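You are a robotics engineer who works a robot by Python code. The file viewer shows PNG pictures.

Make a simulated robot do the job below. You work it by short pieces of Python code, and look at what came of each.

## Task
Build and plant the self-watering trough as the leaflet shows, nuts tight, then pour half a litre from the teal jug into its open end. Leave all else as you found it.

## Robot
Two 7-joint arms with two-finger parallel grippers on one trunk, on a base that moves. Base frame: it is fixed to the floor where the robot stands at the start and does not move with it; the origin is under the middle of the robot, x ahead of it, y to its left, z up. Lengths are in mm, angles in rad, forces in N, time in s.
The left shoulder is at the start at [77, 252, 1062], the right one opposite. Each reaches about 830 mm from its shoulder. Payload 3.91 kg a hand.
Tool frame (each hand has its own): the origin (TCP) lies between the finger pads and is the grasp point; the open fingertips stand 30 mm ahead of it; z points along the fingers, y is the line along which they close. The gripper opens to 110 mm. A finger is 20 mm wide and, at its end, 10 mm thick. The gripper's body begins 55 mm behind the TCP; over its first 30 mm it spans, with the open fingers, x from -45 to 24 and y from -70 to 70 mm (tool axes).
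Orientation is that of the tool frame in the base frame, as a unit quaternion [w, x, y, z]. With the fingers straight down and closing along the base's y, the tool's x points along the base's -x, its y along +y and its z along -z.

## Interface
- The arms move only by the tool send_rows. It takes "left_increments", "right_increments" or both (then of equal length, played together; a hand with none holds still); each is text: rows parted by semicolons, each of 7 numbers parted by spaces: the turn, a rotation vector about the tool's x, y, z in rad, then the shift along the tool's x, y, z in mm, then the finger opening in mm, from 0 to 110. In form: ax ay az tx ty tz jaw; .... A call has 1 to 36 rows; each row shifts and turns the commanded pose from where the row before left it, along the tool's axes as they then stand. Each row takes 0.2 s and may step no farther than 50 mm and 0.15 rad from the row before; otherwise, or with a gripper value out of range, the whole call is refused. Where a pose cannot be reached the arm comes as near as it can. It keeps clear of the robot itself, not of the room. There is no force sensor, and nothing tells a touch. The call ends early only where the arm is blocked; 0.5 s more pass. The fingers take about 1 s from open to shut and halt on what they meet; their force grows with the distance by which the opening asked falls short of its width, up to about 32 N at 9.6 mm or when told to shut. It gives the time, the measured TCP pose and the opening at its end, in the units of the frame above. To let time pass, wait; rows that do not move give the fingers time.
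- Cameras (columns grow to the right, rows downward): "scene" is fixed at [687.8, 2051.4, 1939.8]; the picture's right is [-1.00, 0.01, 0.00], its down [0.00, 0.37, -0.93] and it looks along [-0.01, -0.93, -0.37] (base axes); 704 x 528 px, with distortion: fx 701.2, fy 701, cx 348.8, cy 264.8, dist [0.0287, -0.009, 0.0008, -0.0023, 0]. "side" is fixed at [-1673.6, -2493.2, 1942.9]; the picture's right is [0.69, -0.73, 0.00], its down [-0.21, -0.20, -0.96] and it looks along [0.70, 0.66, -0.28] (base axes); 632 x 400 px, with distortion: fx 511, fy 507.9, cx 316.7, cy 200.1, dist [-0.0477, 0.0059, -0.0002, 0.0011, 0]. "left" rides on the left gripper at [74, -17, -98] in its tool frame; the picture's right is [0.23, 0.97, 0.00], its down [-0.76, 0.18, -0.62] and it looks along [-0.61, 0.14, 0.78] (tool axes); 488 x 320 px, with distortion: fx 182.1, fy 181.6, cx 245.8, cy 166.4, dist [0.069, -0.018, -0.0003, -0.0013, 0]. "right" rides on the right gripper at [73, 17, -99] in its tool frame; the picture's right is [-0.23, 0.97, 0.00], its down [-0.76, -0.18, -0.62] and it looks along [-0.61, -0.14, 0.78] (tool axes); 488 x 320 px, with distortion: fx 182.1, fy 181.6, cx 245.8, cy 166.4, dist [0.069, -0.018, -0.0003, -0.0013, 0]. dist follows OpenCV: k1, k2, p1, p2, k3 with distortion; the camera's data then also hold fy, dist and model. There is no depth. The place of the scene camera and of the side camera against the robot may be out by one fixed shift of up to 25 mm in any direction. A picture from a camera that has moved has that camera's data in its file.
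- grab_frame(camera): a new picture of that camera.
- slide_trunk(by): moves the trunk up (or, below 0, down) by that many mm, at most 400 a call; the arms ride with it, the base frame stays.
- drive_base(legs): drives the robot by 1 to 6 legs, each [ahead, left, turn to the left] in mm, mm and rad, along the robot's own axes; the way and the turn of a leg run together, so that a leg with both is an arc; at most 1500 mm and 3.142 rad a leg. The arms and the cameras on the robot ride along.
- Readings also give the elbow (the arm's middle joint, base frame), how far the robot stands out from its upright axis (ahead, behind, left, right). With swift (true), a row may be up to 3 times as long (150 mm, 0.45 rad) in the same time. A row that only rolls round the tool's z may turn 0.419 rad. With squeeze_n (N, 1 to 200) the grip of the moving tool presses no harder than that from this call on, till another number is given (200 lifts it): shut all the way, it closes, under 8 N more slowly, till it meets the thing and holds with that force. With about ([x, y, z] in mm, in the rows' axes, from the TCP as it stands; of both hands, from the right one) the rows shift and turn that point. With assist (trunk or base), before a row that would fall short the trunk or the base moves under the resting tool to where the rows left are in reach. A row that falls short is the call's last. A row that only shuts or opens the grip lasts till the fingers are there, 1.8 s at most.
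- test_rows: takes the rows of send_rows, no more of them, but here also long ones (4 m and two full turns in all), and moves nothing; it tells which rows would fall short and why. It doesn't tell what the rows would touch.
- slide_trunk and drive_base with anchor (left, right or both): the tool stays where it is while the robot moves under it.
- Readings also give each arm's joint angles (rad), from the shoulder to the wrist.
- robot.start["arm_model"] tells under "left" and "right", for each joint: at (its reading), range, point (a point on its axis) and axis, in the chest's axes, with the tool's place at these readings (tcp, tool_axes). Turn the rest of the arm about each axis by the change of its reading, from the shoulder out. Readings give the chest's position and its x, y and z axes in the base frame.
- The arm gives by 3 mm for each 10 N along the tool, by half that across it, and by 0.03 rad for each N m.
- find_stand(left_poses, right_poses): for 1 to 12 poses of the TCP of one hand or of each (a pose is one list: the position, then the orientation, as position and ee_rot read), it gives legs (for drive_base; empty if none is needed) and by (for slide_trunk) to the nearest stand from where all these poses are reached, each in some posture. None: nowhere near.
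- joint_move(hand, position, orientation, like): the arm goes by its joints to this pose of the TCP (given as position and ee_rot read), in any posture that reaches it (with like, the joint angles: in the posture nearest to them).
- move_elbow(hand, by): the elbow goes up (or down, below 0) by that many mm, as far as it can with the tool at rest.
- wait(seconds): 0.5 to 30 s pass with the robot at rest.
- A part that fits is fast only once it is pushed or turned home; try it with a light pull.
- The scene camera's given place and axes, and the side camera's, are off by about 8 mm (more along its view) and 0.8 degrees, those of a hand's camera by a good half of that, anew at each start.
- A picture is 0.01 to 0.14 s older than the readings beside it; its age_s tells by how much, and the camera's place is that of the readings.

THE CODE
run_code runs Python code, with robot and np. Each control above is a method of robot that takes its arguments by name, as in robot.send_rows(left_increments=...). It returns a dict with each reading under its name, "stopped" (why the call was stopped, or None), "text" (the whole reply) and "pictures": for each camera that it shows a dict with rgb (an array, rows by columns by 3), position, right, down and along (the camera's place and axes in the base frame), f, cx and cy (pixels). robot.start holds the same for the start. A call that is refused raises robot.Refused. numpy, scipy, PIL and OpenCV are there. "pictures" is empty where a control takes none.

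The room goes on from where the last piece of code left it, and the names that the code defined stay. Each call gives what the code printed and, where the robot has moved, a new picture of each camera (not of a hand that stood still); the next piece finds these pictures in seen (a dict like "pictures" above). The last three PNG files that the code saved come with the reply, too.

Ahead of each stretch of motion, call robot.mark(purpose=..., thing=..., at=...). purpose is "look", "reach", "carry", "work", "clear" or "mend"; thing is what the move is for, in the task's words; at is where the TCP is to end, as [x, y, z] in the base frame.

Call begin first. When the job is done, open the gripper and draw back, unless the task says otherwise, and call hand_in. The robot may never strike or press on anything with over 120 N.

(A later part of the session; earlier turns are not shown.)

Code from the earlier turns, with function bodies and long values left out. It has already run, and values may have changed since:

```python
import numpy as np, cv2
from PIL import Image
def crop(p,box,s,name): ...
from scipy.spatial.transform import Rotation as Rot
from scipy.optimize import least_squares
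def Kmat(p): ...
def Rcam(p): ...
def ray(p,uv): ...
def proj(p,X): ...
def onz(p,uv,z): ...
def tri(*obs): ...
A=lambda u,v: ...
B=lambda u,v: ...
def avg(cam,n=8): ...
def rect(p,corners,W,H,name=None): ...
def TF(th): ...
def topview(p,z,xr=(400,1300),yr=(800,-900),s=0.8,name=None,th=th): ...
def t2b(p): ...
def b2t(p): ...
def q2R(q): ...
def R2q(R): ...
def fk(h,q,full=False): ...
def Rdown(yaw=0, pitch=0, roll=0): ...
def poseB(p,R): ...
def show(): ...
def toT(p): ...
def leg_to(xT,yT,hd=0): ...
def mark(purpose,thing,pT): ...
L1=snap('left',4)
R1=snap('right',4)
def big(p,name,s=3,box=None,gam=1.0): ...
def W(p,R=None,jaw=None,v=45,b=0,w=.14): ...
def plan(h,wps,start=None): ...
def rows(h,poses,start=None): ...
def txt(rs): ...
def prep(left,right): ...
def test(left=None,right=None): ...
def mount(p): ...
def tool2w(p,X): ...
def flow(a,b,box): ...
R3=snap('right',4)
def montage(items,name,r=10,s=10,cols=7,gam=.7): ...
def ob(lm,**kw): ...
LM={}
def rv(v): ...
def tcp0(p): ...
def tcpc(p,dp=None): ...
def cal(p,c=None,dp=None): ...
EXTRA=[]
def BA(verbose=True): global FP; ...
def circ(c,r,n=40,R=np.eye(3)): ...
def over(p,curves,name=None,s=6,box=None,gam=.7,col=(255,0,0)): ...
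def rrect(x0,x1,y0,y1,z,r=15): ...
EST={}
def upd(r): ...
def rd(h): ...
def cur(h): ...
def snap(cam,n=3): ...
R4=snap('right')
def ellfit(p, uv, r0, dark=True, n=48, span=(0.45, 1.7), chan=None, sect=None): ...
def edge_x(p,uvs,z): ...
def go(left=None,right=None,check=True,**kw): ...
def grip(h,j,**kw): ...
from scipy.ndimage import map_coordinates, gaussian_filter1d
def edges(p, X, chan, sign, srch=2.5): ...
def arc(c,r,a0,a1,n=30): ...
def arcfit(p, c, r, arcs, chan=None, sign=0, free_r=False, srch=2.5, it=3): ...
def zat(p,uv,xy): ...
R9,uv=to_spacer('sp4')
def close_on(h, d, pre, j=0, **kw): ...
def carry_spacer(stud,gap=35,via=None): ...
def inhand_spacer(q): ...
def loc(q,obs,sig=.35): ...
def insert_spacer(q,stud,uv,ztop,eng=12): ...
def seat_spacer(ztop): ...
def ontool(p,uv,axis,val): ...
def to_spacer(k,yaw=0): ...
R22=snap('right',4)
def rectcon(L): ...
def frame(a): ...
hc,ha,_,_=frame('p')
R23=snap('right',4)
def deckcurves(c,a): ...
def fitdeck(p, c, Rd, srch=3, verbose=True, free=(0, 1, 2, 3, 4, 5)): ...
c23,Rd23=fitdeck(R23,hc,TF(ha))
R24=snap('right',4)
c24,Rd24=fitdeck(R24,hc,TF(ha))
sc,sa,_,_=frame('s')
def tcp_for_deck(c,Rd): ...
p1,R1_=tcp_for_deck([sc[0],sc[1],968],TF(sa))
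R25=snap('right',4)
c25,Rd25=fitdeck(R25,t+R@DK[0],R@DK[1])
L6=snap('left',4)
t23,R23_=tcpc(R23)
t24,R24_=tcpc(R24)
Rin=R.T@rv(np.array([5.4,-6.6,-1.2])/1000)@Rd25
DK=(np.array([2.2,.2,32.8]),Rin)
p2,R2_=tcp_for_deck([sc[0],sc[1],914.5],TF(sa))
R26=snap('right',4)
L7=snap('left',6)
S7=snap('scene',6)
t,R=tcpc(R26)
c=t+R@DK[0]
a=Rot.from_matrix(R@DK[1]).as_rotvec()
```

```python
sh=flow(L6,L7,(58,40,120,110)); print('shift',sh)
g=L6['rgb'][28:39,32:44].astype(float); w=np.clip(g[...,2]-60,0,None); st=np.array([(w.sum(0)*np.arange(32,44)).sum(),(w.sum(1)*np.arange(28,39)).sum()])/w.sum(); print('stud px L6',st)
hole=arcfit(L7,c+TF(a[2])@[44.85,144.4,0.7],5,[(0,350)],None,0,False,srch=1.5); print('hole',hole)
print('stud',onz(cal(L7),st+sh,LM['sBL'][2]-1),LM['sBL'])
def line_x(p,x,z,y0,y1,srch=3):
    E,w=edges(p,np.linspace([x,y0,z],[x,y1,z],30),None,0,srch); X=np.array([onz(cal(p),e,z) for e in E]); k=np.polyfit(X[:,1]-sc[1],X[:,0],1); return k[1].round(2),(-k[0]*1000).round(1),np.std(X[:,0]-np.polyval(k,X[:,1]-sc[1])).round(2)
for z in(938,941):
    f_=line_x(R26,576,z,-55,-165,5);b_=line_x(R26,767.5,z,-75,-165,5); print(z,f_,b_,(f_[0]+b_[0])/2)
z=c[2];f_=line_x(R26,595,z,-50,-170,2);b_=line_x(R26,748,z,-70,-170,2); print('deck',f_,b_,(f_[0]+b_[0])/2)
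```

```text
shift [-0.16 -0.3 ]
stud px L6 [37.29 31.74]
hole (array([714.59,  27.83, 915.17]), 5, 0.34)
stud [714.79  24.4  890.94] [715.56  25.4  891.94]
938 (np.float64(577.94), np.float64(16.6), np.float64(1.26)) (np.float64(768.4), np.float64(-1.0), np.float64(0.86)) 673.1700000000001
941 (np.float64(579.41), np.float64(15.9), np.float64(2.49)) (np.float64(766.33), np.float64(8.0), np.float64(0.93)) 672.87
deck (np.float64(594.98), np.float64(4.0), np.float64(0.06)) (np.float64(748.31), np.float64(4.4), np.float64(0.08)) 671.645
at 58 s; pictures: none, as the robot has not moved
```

```python
def line_x(p,x,z,y0,y1,sign,srch=3):
    E,w=edges(p,np.linspace([x,y0,z],[x,y1,z],30),[1,.5,0],sign,srch); X=np.array([onz(cal(p),e,z) for e in E]); k=np.polyfit(X[:,1]-sc[1],X[:,0],1); return k[1].round(2),(-k[0]*1000).round(1),np.std(X[:,0]-np.polyval(k,X[:,1]-sc[1])).round(2)
q=cal(R26)
for z in(936,939):
    xf=onz(q,(80,113),z)[0];xb=onz(q,(411,85),z)[0]
    f_=line_x(R26,xf,z,-60,-160,-1,4);b_=line_x(R26,xb,z,-75,-165,1,4); print(z,f_,b_,(f_[0]+b_[0])/2)
```

```text
936 (np.float64(576.53), np.float64(-16.1), np.float64(1.47)) (np.float64(769.98), np.float64(2.5), np.float64(0.37)) 673.255
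939 (np.float64(579.36), np.float64(-7.3), np.float64(1.09)) (np.float64(767.65), np.float64(-1.9), np.float64(0.47)) 673.505
at 58 s; pictures: none, as the robot has not moved
```

```python
def prof(p,z,xs,ys):
    q=cal(p); X=np.array([[x,y,z] for y in ys for x in xs]); u=proj(q,X); g=p['rgb'].astype(float).mean(2)
    return map_coordinates(g,[u[:,1],u[:,0]],order=3,mode='nearest').reshape(len(ys),len(xs))
for z in(938,):
  for x0,x1,yy,sg in((568,585,[-60,-80,-100,-150,-170],-1),(760,776,[-80,-100,-120,-140,-160],1)):
    xs=np.arange(x0,x1,.05); o=[]
    for y in yy:
        v=prof(R26,z,xs,np.linspace(y-5,y+5,11)).mean(0); d=gaussian_filter1d(v,6,order=1)*sg; o.append(xs[np.argmax(d[20:-20])+20].round(2))
    print(z,yy,o)
im=rect(cal(R26),[[560,-40,938],[790,-40,938],[560,-180,938]],1380,840); Image.fromarray((255*(im/255.)**.55).astype(np.uint8)).save('a.png')
```

```text
938 [-60, -80, -100, -150, -170] [np.float64(578.0), np.float64(578.3), np.float64(578.15), np.float64(578.2), np.float64(582.15)]
938 [-80, -100, -120, -140, -160] [np.float64(768.3), np.float64(768.35), np.float64(768.5), np.float64(768.65), np.float64(769.0)]
at 58 s; pictures: a.png
```

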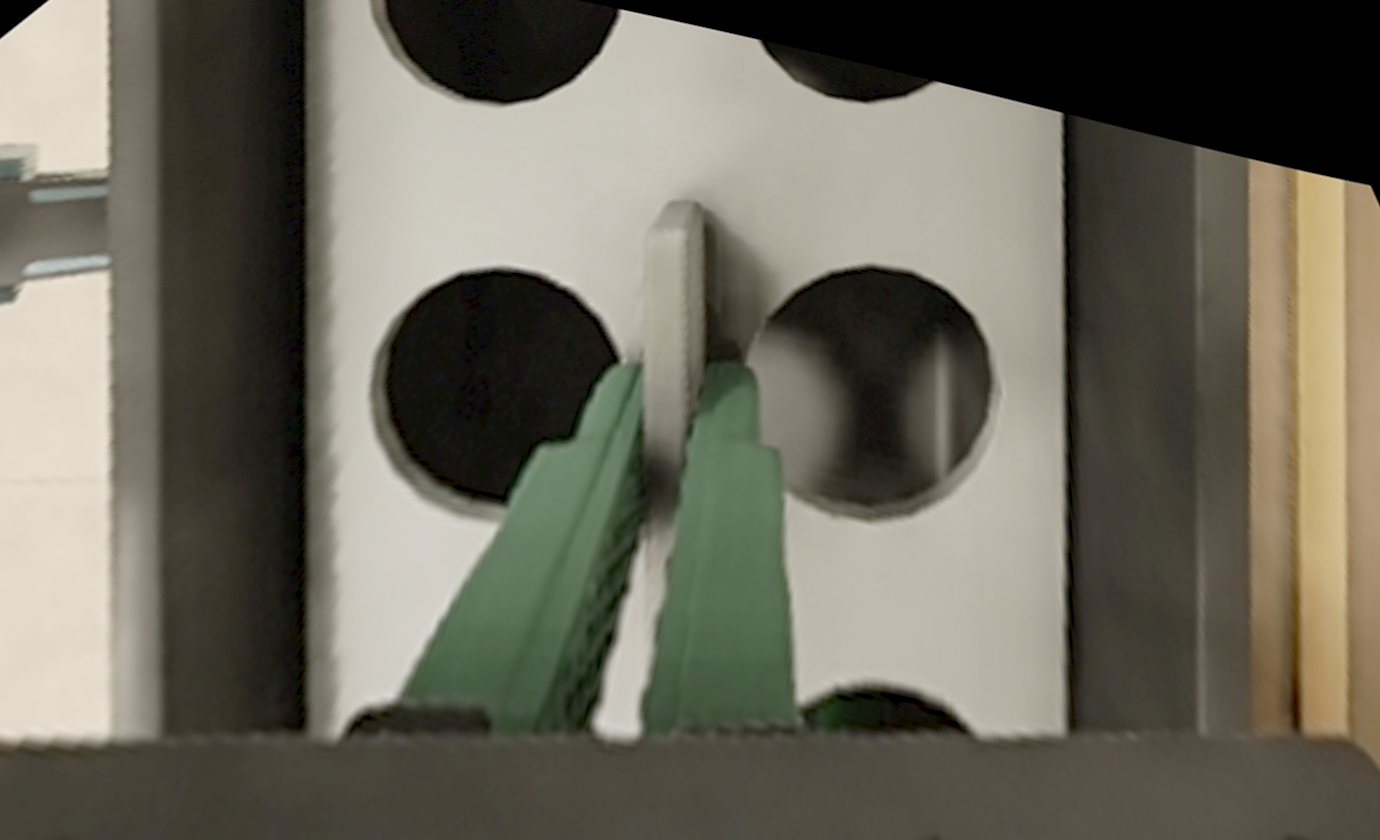

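```python
t,R=tcpc(R26);EST['right']=(t,R)
Rn=rv([-.002,0,.0015])@R
mark('work','deck',t+[1.2,-1.4,-27])
go(right=[W(t+[1.2,-1.4,-3],Rn,v=3),W(t+[1.2,-1.4,-13],v=4)])
R27=snap('right',4);L8=snap('left',6); t,R=tcpc(R27)
c=t+R@DK[0]; a=Rot.from_matrix(R@DK[1]).as_rotvec(); print('deck now',c,a*1000); fitdeck(R27,c,R@DK[1])
over(L8,deckcurves(c,a[2])+[circ(LM['sBL'],3.5)],'b.png',8,(0,0,100,100))
```

```text
right 5 rows at [ 673.  -121.7  943.2] err [ 0.5 -0.5  8.9] rot [ 5. -7. -1.] jaw 7.4 t 59.0
deck now [ 672.82 -119.02  910.47] [ 5.98 -7.65  2.88]
deck [ 672.77 -118.86  910.56] [ 1.61 -9.3   5.68] res 0.21 160
at 59 s; pictures: scene, right, side, b.png
```

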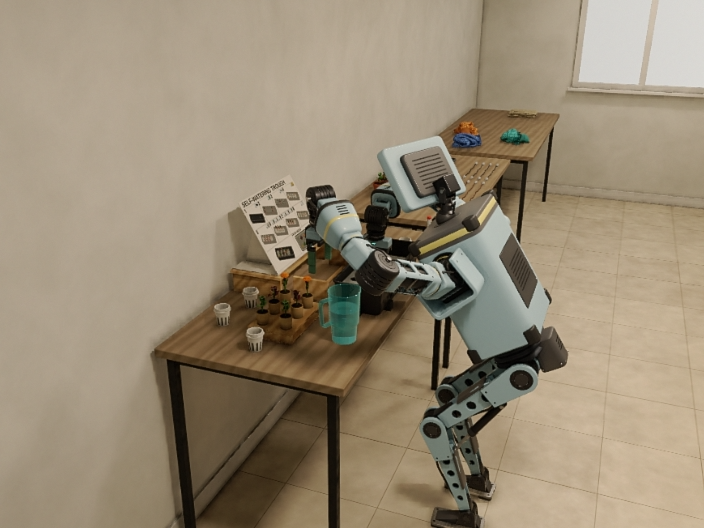

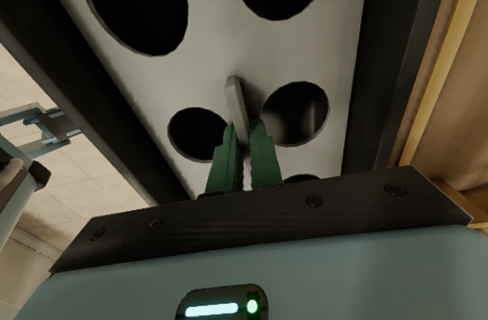

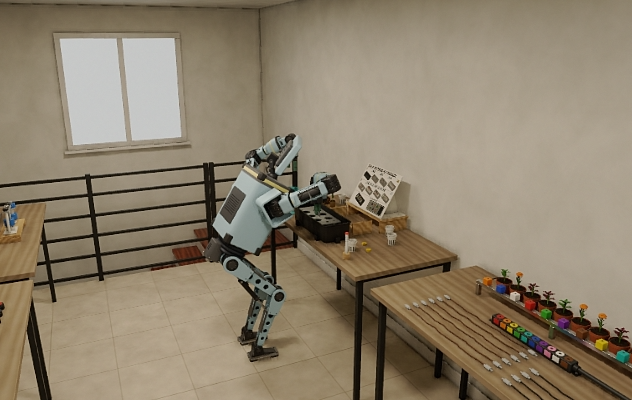

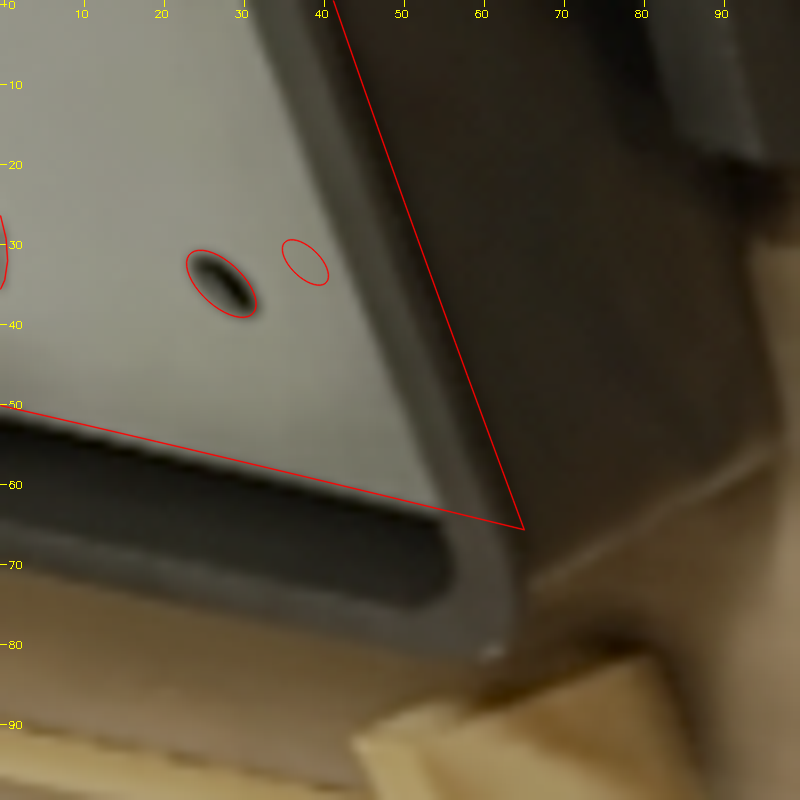

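```python
def simcam(h,t,R):
    p=dict(L1 if h=='left' else R1); p['tcp0']=(np.array(t,float),R); p['id']=-1; return cal(p)
tl=np.array([690,105,1005.]);Rl=Rdown(0,-.15)
print(proj(simcam('left',tl,Rl),[[626,25,910],[716,25,910],[633,-34,910]]),simcam('left',tl,Rl)['position'])
wl=[W([690,150,1110],Rdown(0,-.05),jaw=70,b=50),W(tl,Rl,jaw=60)]
t,R=cur('right')
wr=[W(t+[0,0,9.5],v=5)]
test(left=wl,right=wr)
```

```text
[[170.73  29.33]
 [170.18 125.77]
 [ 97.95  17.55]] [ 634.1    87.8  1121.31]
7 rows: every row is in reach
at 59 s; pictures: scene, side
```

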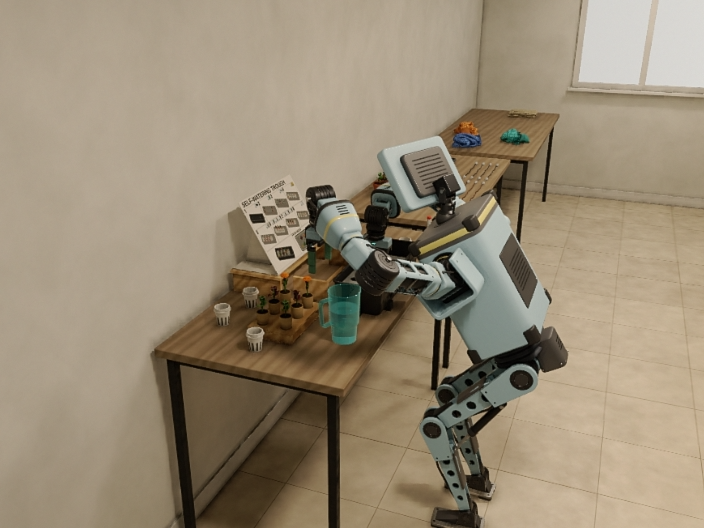

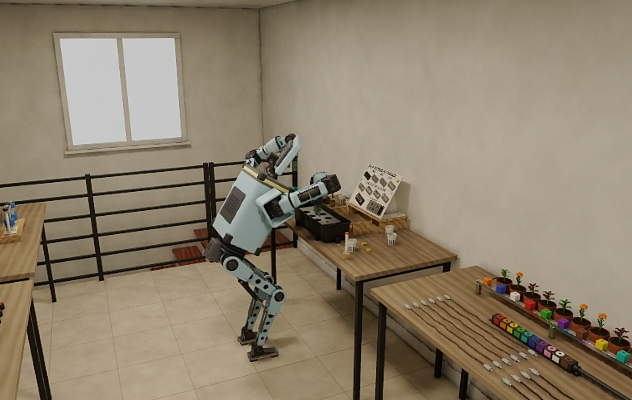

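```python
tl=np.array([690,85,1005.])
wl=[W([690,130,1110],Rdown(0,-.05),jaw=40,b=50),W(tl,Rl,jaw=20)]
mark('mend','deck',tl)
go(left=wl,right=wr)
R28=snap('right',4);L9=snap('left',6); t,R=tcpc(R28)
c=t+R@DK[0]; a=Rot.from_matrix(R@DK[1]).as_rotvec(); print('deck now',c,a*1000)
u=proj(cal(L9),[LM['sFL'],LM['sBL']]).round().astype(int); print(u)
cs=deckcurves(c,a[2])+[circ(LM['sBL'],3.3),circ(LM['sFL'],3.3)]
Image.fromarray(np.vstack([np.hstack([over(L9,C,None,20,(x-14,y-14,x+14,y+14),.6) for x,y in u]) for C in([],cs)])).save('a.png')
```

```text
left 8 rows at [ 691.3   85.2 1006.8] err [1.3 0.2 1.8] rot [ 5.  2. -3.] jaw 20.5 t 61.1
right 8 rows at [ 673.  -120.6  945.4] err [ 0.7  0.4 -7.4] rot  jaw 7.4 t 61.1
deck now [ 673.53 -118.45  912.16] [ 6.35 -0.86  1.94]
[[194  35]
 [192 123]]
at 61 s; pictures: scene, left, side, a.png
```

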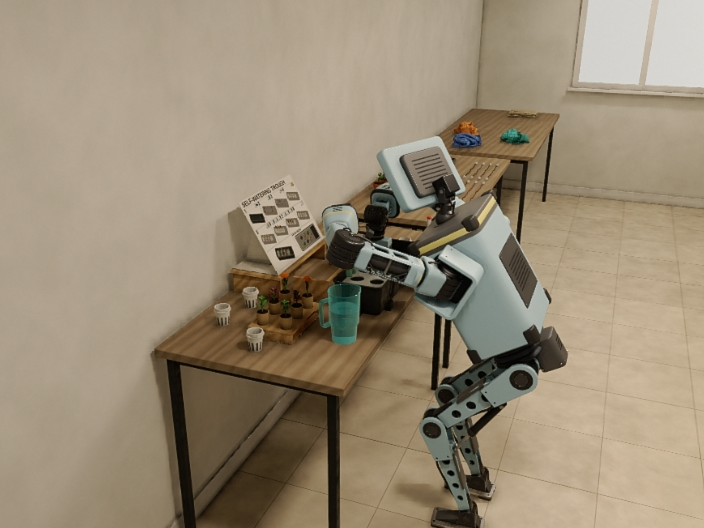

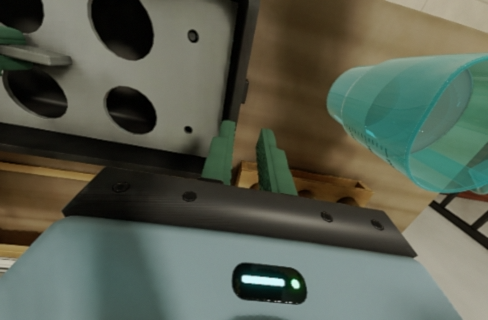

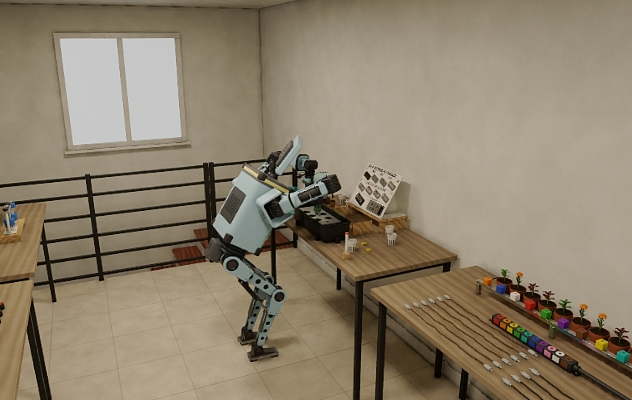

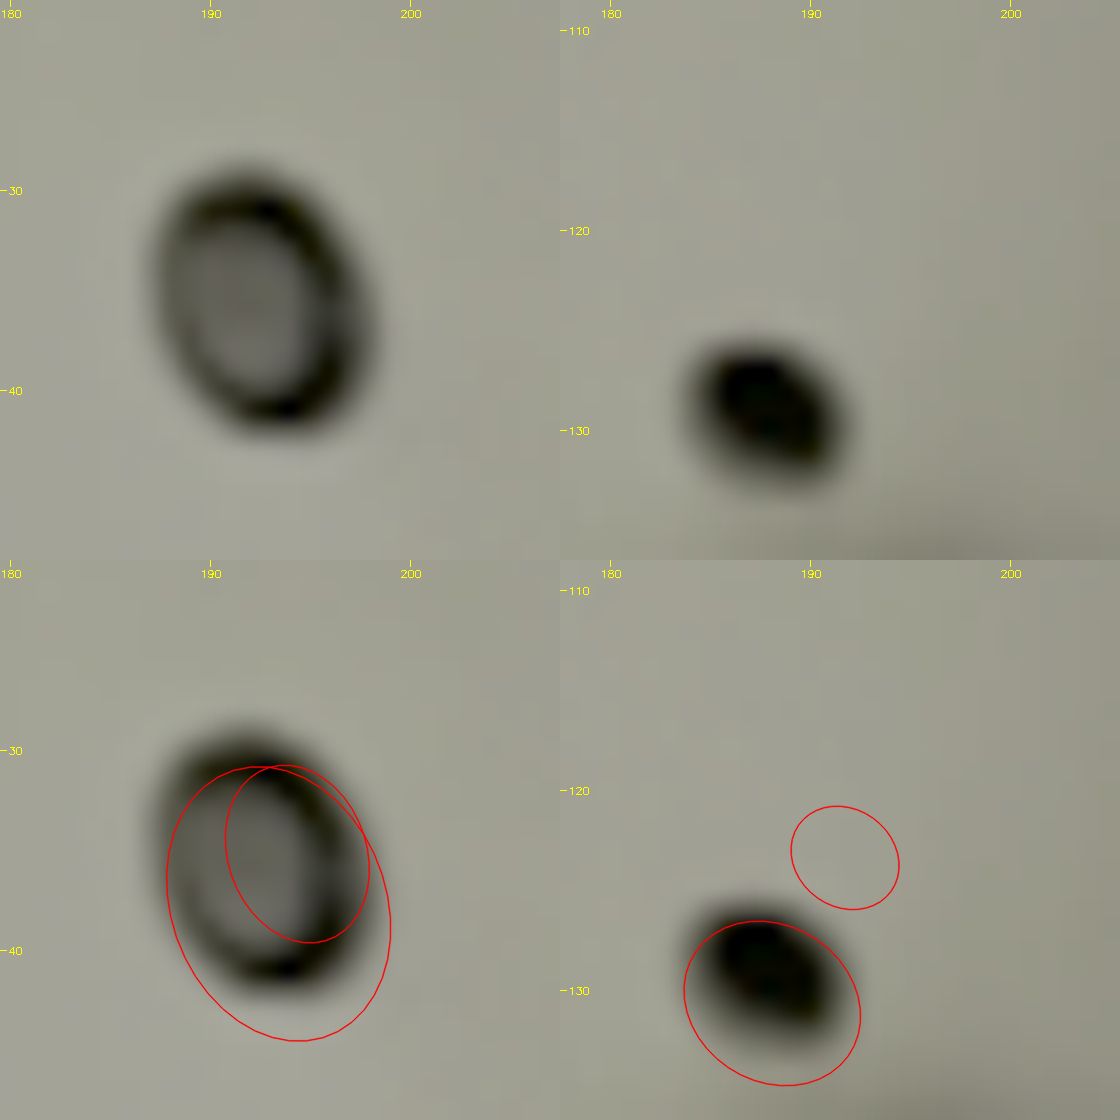

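```python
q=cal(L9)
ztop=c[2]+.9
h=arcfit(L9,onz(q,(192.6,35.5),ztop),5,[(0,350)],[1,1,1],0,False,srch=.8,it=2); s_=onz(q,(191.9,35.9),905.4); print(h,onz(q,(192.6,35.5),ztop),s_, s_-h[0])
h2=onz(q,(187.7,129.2),ztop); print('BL hole',h2, h2-h[0])
```

```text
(array([627.02,  24.89, 913.06]), 5, 0.17) [626.77  24.78 913.06] [626.91  22.61 905.4 ] [-0.11 -2.28 -7.66]
BL hole [716.15  25.22 913.06] [89.13  0.32  0.  ]
at 61 s; pictures: none, as the robot has not moved
```

```python
t,R=cur('right')
mark('work','deck',t+[.3,-2.3,-24])
go(right=[W(t+[.3,-2.4,-.5],rv([-.002,0,.003])@R,v=3)])
def lookFL(name='a.png'):
    Rr=snap('right',3);Ll=snap('left',6); t,R=tcpc(Rr)
    c=t+R@DK[0]; a=Rot.from_matrix(R@DK[1]).as_rotvec(); print('deck now',c,a*1000)
    Image.fromarray(np.hstack([big(Ll,None,20,(x-14,y-14,x+14,y+14),.6) for x,y in u])).save(name); return Rr,Ll,c,a
R29,L10,c,a=lookFL()
```

```text
right 1 rows at [ 673.8 -123.7  943.8] err [ 0.3 -0.8 -0.7] rot [-1.  2. -3.] jaw 7.4 t 61.8
deck now [ 673.67 -121.44  911.4 ] [3.93 0.68 3.61]
at 62 s; pictures: scene, side, a.png
```

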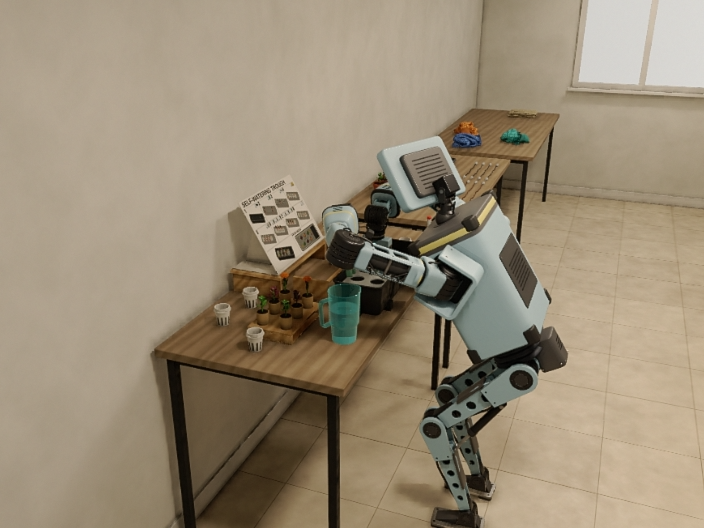

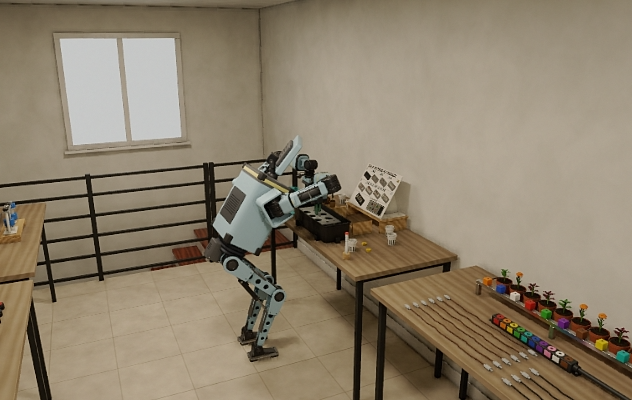

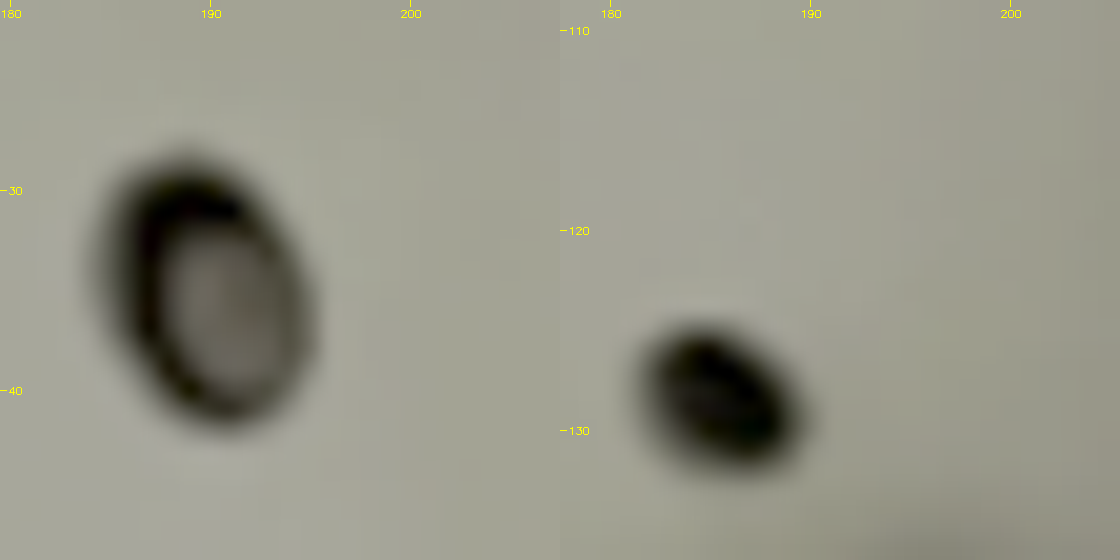

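```python
t,R=cur('right')
go(right=[W(t+[.2,0,-11],v=4)])
R30,L11,c,a=lookFL()
```

```text
right 3 rows at [ 672.9 -122.3  933. ] err [-0.7  1.  -0.2] rot  jaw 7.4 t 62.6
deck now [ 673.11 -120.54  898.92] [ 4.63 -0.48  2.32]
at 63 s; pictures: scene, right, side, a.png
```

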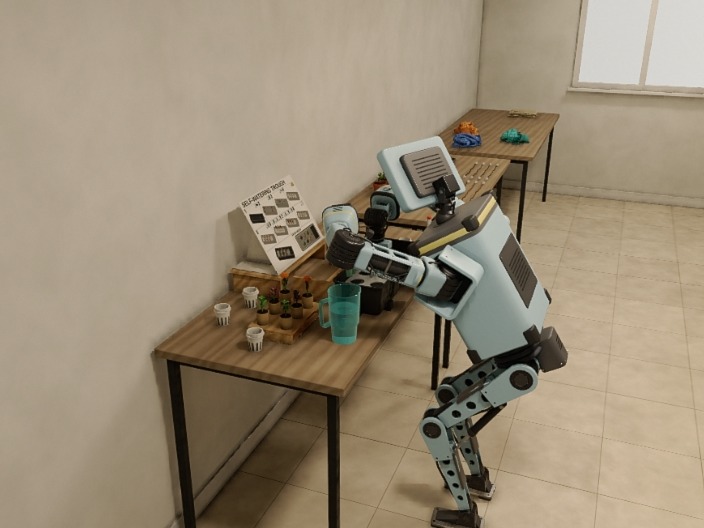

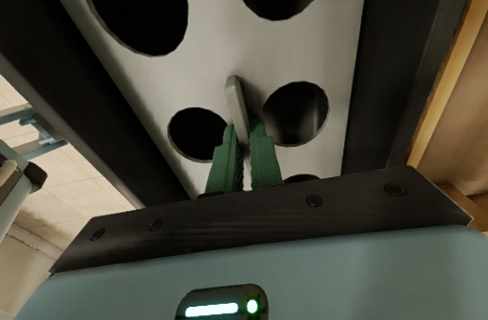

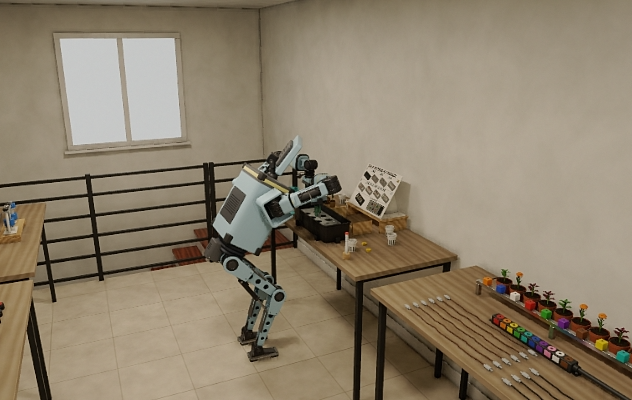

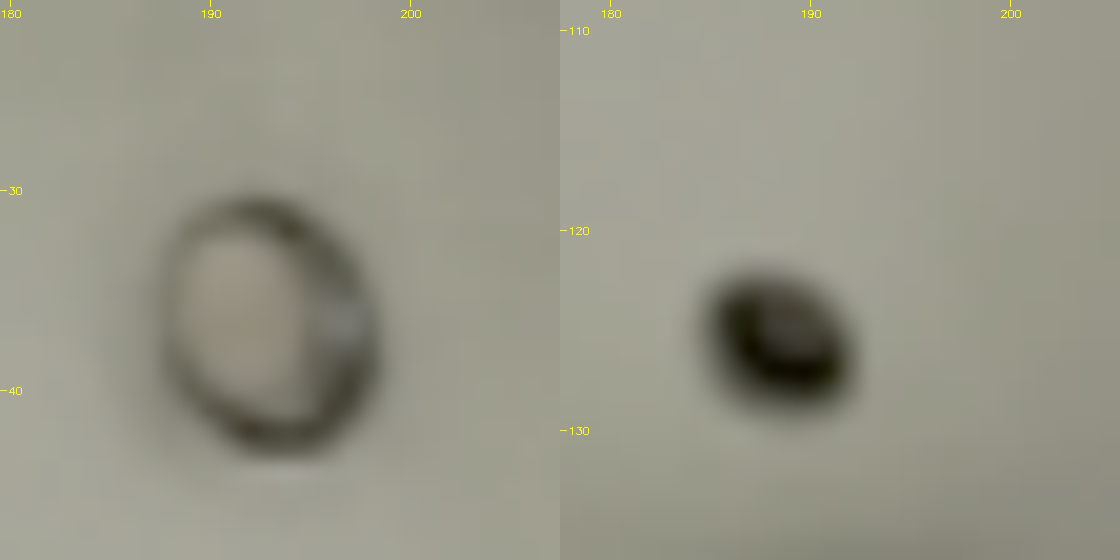

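```python
t,R=cur('right')
go(right=[W(t+[0,0,-13],v=5)])
R31,L12,c,a=lookFL()
```

```text
right 3 rows at [ 671.7 -123.1  922.2] err [-1.1 -0.5  3.5] rot  jaw 7.4 t 63.6
deck now [ 671.58 -121.21  888.58] [3.33 1.47 2.81]
at 64 s; pictures: scene, right, side, a.png
```

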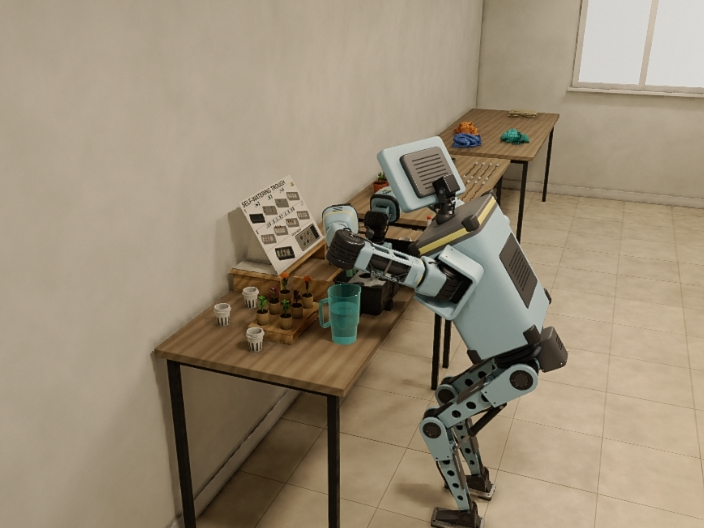

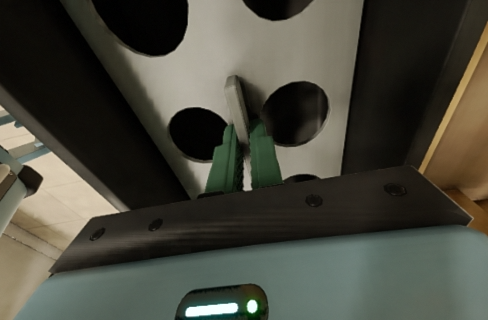

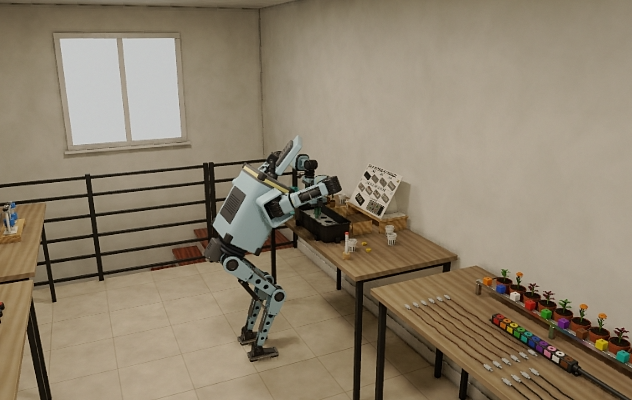

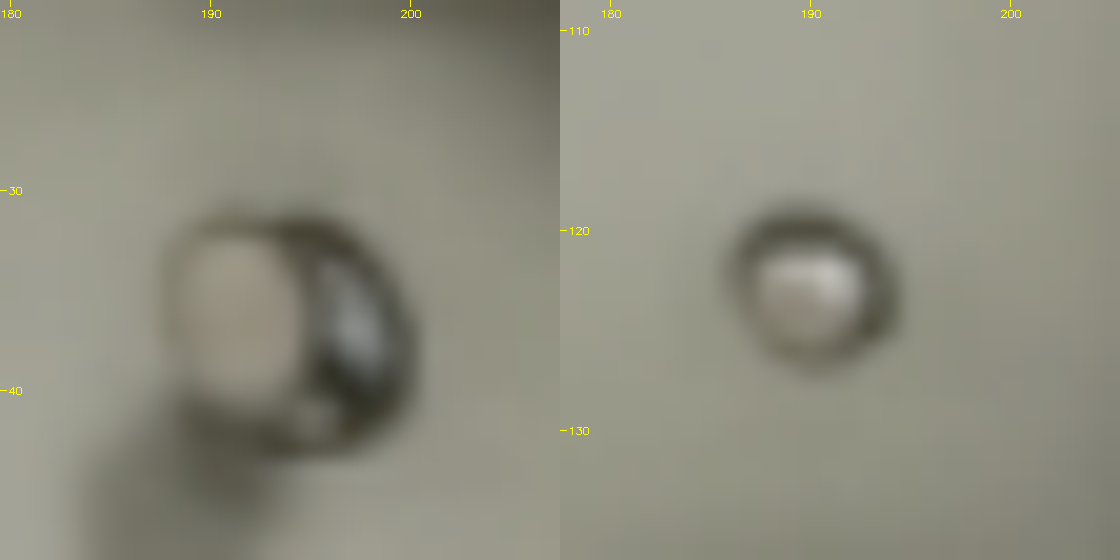

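```python
mark('clear','deck',cur('right')[0]+[0,0,80])
grip('right',24)
R32=snap('right',4); DC,Rd=fitdeck(R32,[672,-120,888.5],TF(sa))
p=cur('right')[0]; n=LM['n1']
wr=[W([p[0],p[1],1005],b=35),W([n[0],n[1],1005],Rdown(-.4),jaw=48,b=50),W([n[0],n[1],878],v=35)]
wl=[W([695,100,1090],b=50),W([800,310,1110],Rdown(.2,.1),jaw=80)]
mark('reach','nut',[n[0],n[1],852])
go(left=wl,right=wr);show()
R33=snap('right',4);L13=snap('left',4);S13=snap('scene',4)
YEL=[.6,.8,-1.4]
def nutfit(q,c,r=15.2):
    return arcfit(q,c,r,[(-100,100)],YEL,0,True,srch=3),arcfit(q,c,4,[(0,350)],[1,1,0],0,True,srch=2.5)
print(nutfit(R33,n))
over(R33,[circ(LM[k]-[0,0,dz],r) for k in('n1','n2') for r,dz in((4,0),(15.2,0),(15.2,13))],'a.png',7,(130,70,320,190))
big(L13,'b.png',3,(0,0,488,230),.8)
```

```text
right jaw 23.4 [ 673.2 -123.   919.4]
deck [ 672.57 -120.98  887.99] [-2.34  3.12  7.5 ] res 0.21 156
left 14 rows at [ 798.   309.9 1107.7] err [-2.  -0.1 -2.3] rot [-3.  1.  0.] jaw 80.0 t 67.8
right 14 rows at [ 798.7 -506.2  879.1] err [ 0.3 -0.1  1.1] rot [-2. -4.  1.] jaw 48.4 t 67.8
left [ 798.   309.9 1107.7] z [ 0.1   0.02 -0.99] y [-0.2   0.98 -0.  ] jaw 80.0 q [2.733, 0.902, -1.738, 1.48, 1.847, -1.831, 0.778] elb [ 526.  444. 1188.]
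right [ 798.7 -506.2  879.1] z [ 0. -0. -1.] y [ 0.39  0.92 -0.  ] jaw 48.4 q [2.353, 1.138, -1.848, 1.529, -1.48, 1.494, -2.363] elb [ 505. -589. 1092.]
base [259.5 -53.2   0. ] 0.009 chest [ 320.  -50. 1073.] t 67.8
((array([ 798.39, -506.24,  833.69]), np.float64(14.935408512059393), 0.11), (array([ 799.13, -506.39,  833.69]), np.float64(4.439358798704969), 0.08))
at 68 s; pictures: scene, right, left, side, a.png, b.png
```

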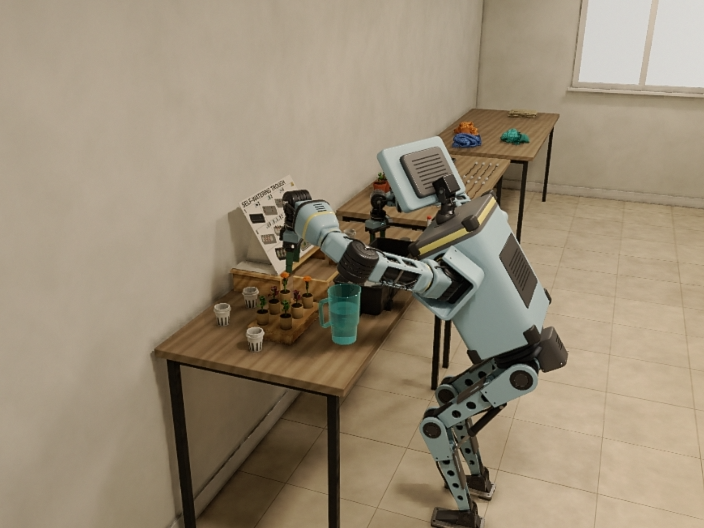

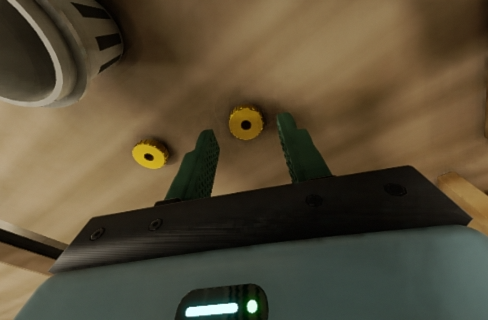

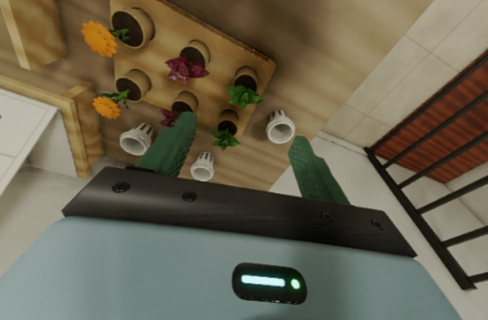

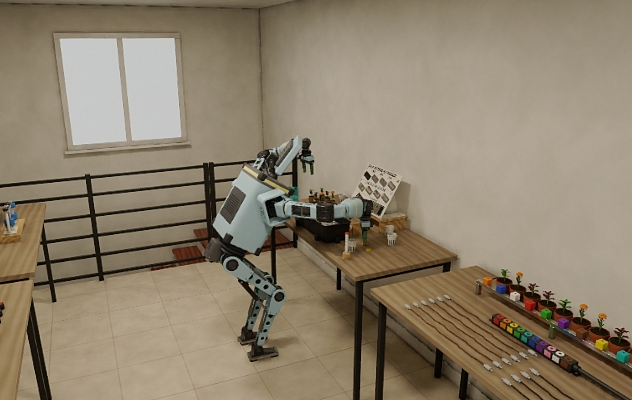

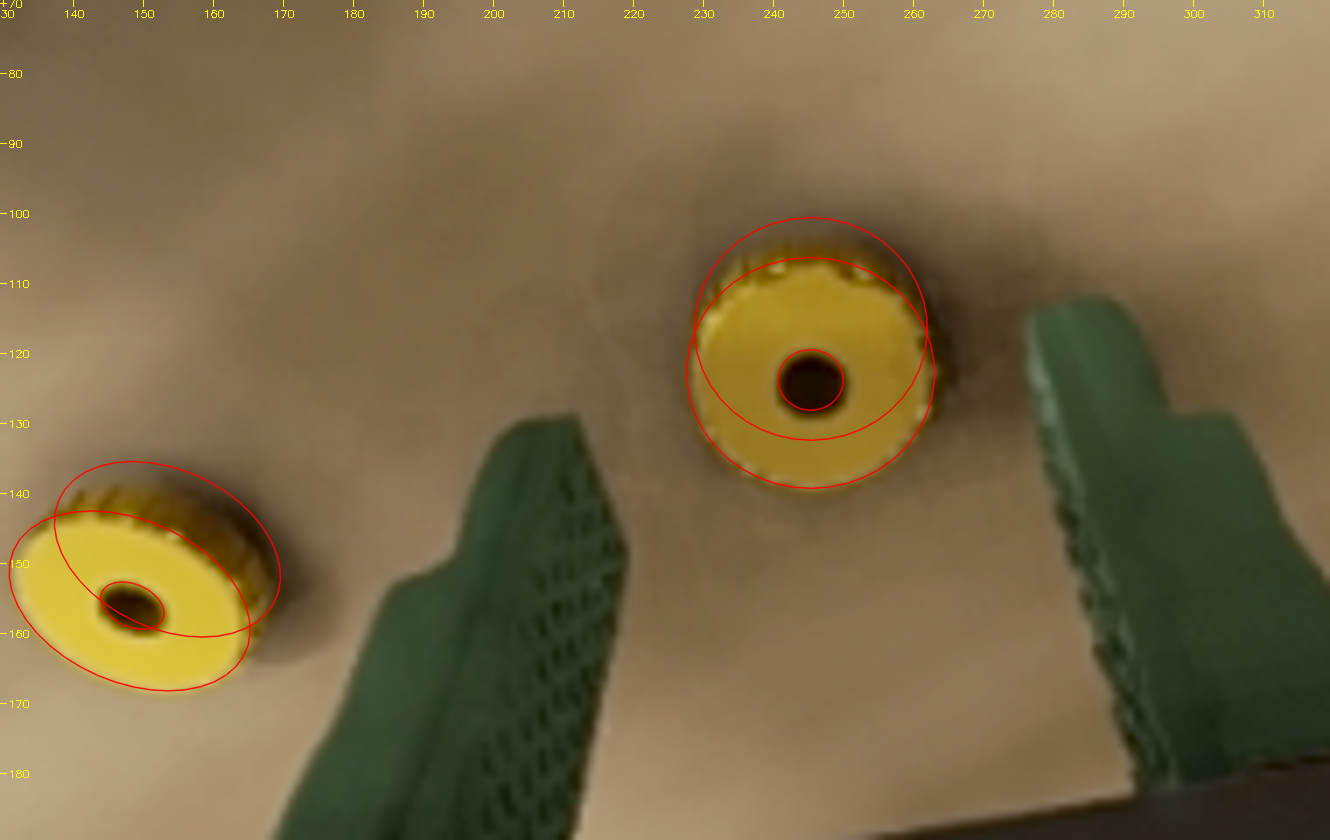

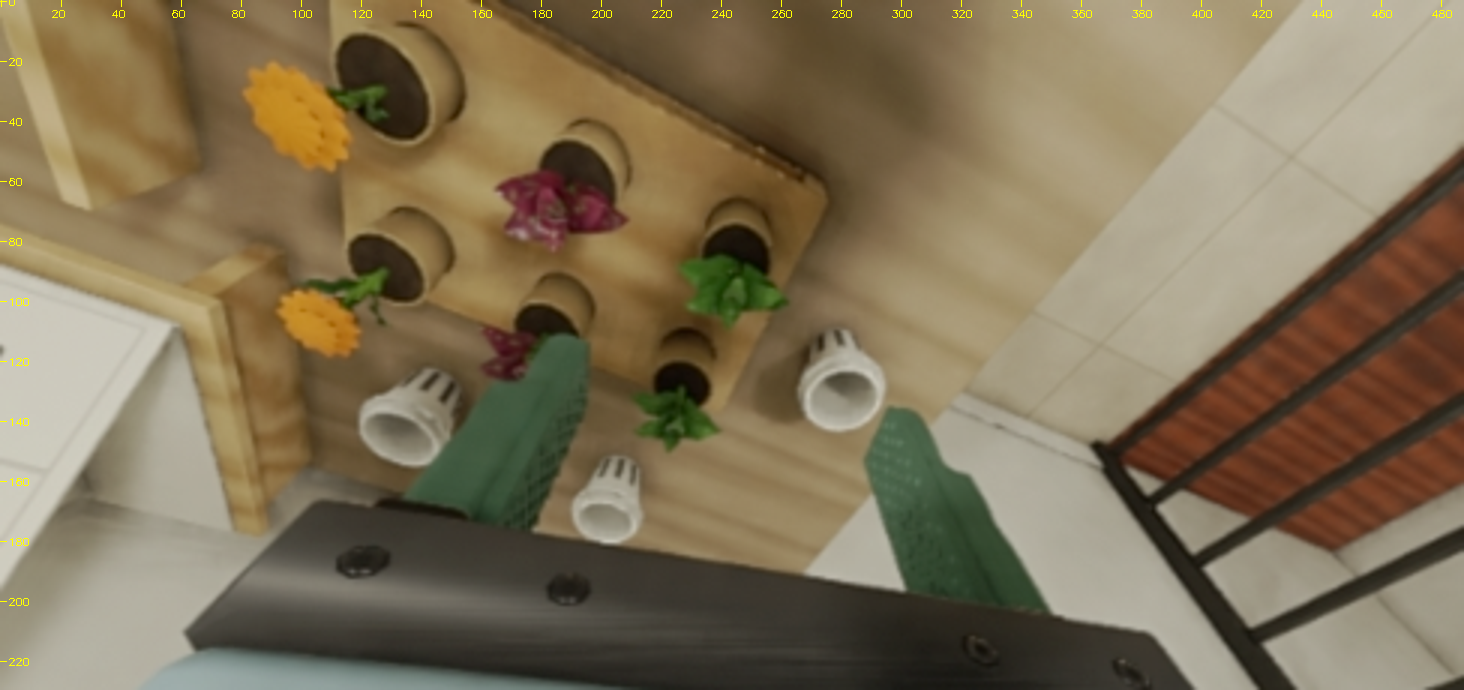

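```python
def grab_nut(q,n):
    t,R=tcpc(q);EST['right']=(t,R)
    o,h=nutfit(q,n); c=(o[0]+h[0])/2
    go(right=[W([c[0],c[1],854],jaw=38,v=14)])
    q1=snap('right',3); t,R=tcpc(q1); o,h=nutfit(q1,c); print('nut in tool',R.T@(o[0]-t),o[1],R.T@(h[0]-t),h[1]); return q1,(o[0]+h[0])/2
R34,c=grab_nut(R33,LM['n1'])
big(R34,'a.png',10,(205,105,290,175),.7)
```

```text
right 2 rows at [ 800.9 -505.3  852.6] err [ 2.1  1.  -1.4] rot  jaw 37.5 t 68.6
nut in tool [ 1.81 -0.19 18.63] 14.00536568770325 [ 1.86 -0.28 18.63] 4.380203813107596
at 69 s; pictures: scene, right, side, a.png
```

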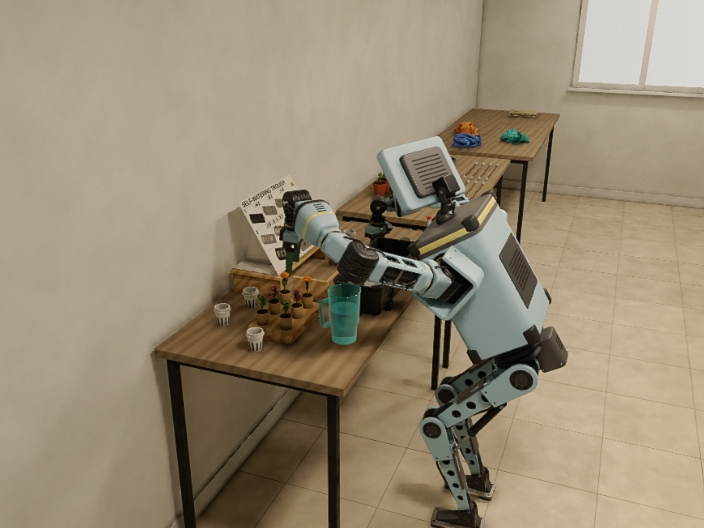

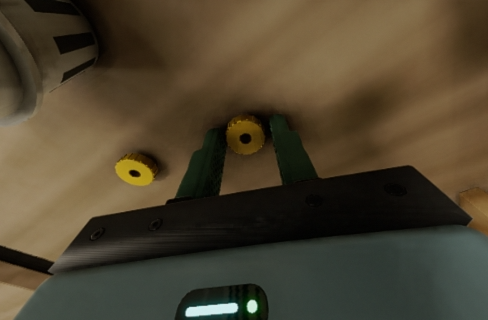

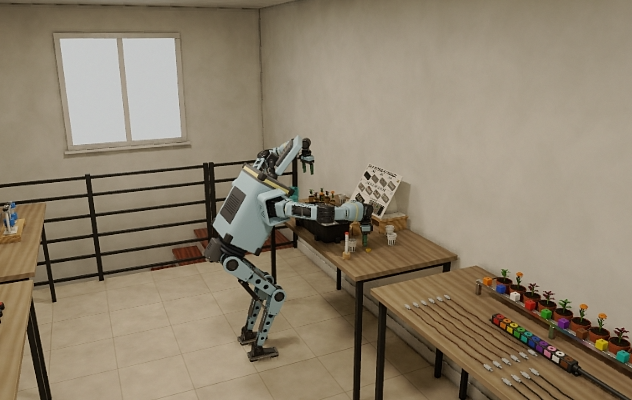

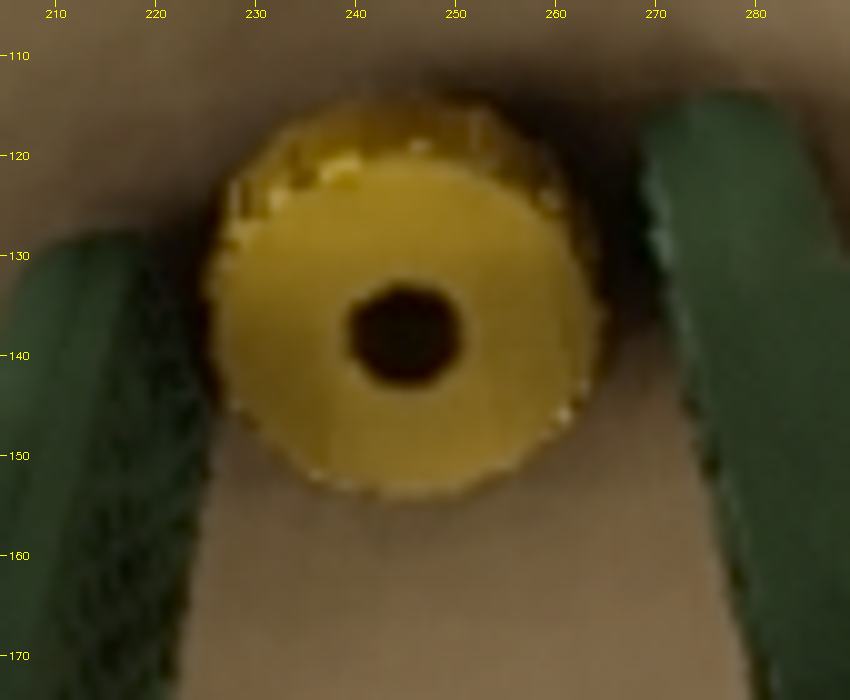

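```python
t,R=cur('right'); close_on('right',R@[1.85,-.2,0]+[0,0,.5],35)
R35=snap('right',3); t,R=tcpc(R35); o,h=nutfit(R35,t+R@[0,0,19]); print(t,'nut in tool',R.T@(o[0]-t),R.T@(h[0]-t),h[1])
s=LM['sBR']
wr=[W([t[0],t[1],1000],b=45),W([s[0],s[1],1000],Rdown(.6),b=25),W([s[0],s[1],970],v=25)]
mark('carry','nut',[s[0],s[1],937]); go(right=wr); show()
R36=snap('right',5)
over(R36,deckcurves(DC,sa)+[circ(LM[k],3.3) for k in('sBR','sFR')],'a.png',3.2,(0,0,488,230),.6)
big(R36,'b.png',10,(205,85,290,175),.7)
```

```text
right jaw 27.8 [ 799.  -505.   853.1]
[ 798.85 -505.1   853.62] nut in tool [ 0.07  0.19 19.  ] [ 0.33  0.32 19.  ] 4.509995313198738
right 12 rows at [ 716.9 -264.1  971.6] err [-0.5 -0.8  1.6] rot [-2. -1.  5.] jaw 27.8 t 72.1
left [ 798.   309.5 1108. ] z [ 0.1   0.02 -0.99] y [-0.2   0.98 -0.  ] jaw 80.0 q [2.73, 0.902, -1.74, 1.482, 1.845, -1.829, 0.78] elb [ 525.  446. 1189.]
right [ 716.9 -264.1  971.6] z [ 0. -0. -1.] y [-0.57  0.82 -0.  ] jaw 27.8 q [2.496, 0.853, -1.703, 2.011, -1.297, 1.6, -2.594] elb [ 565. -533. 1146.]
base [259.5 -53.2   0. ] 0.009 chest [ 318.  -50. 1073.] t 72.1
at 72 s; pictures: scene, right, side, a.png, b.png
```

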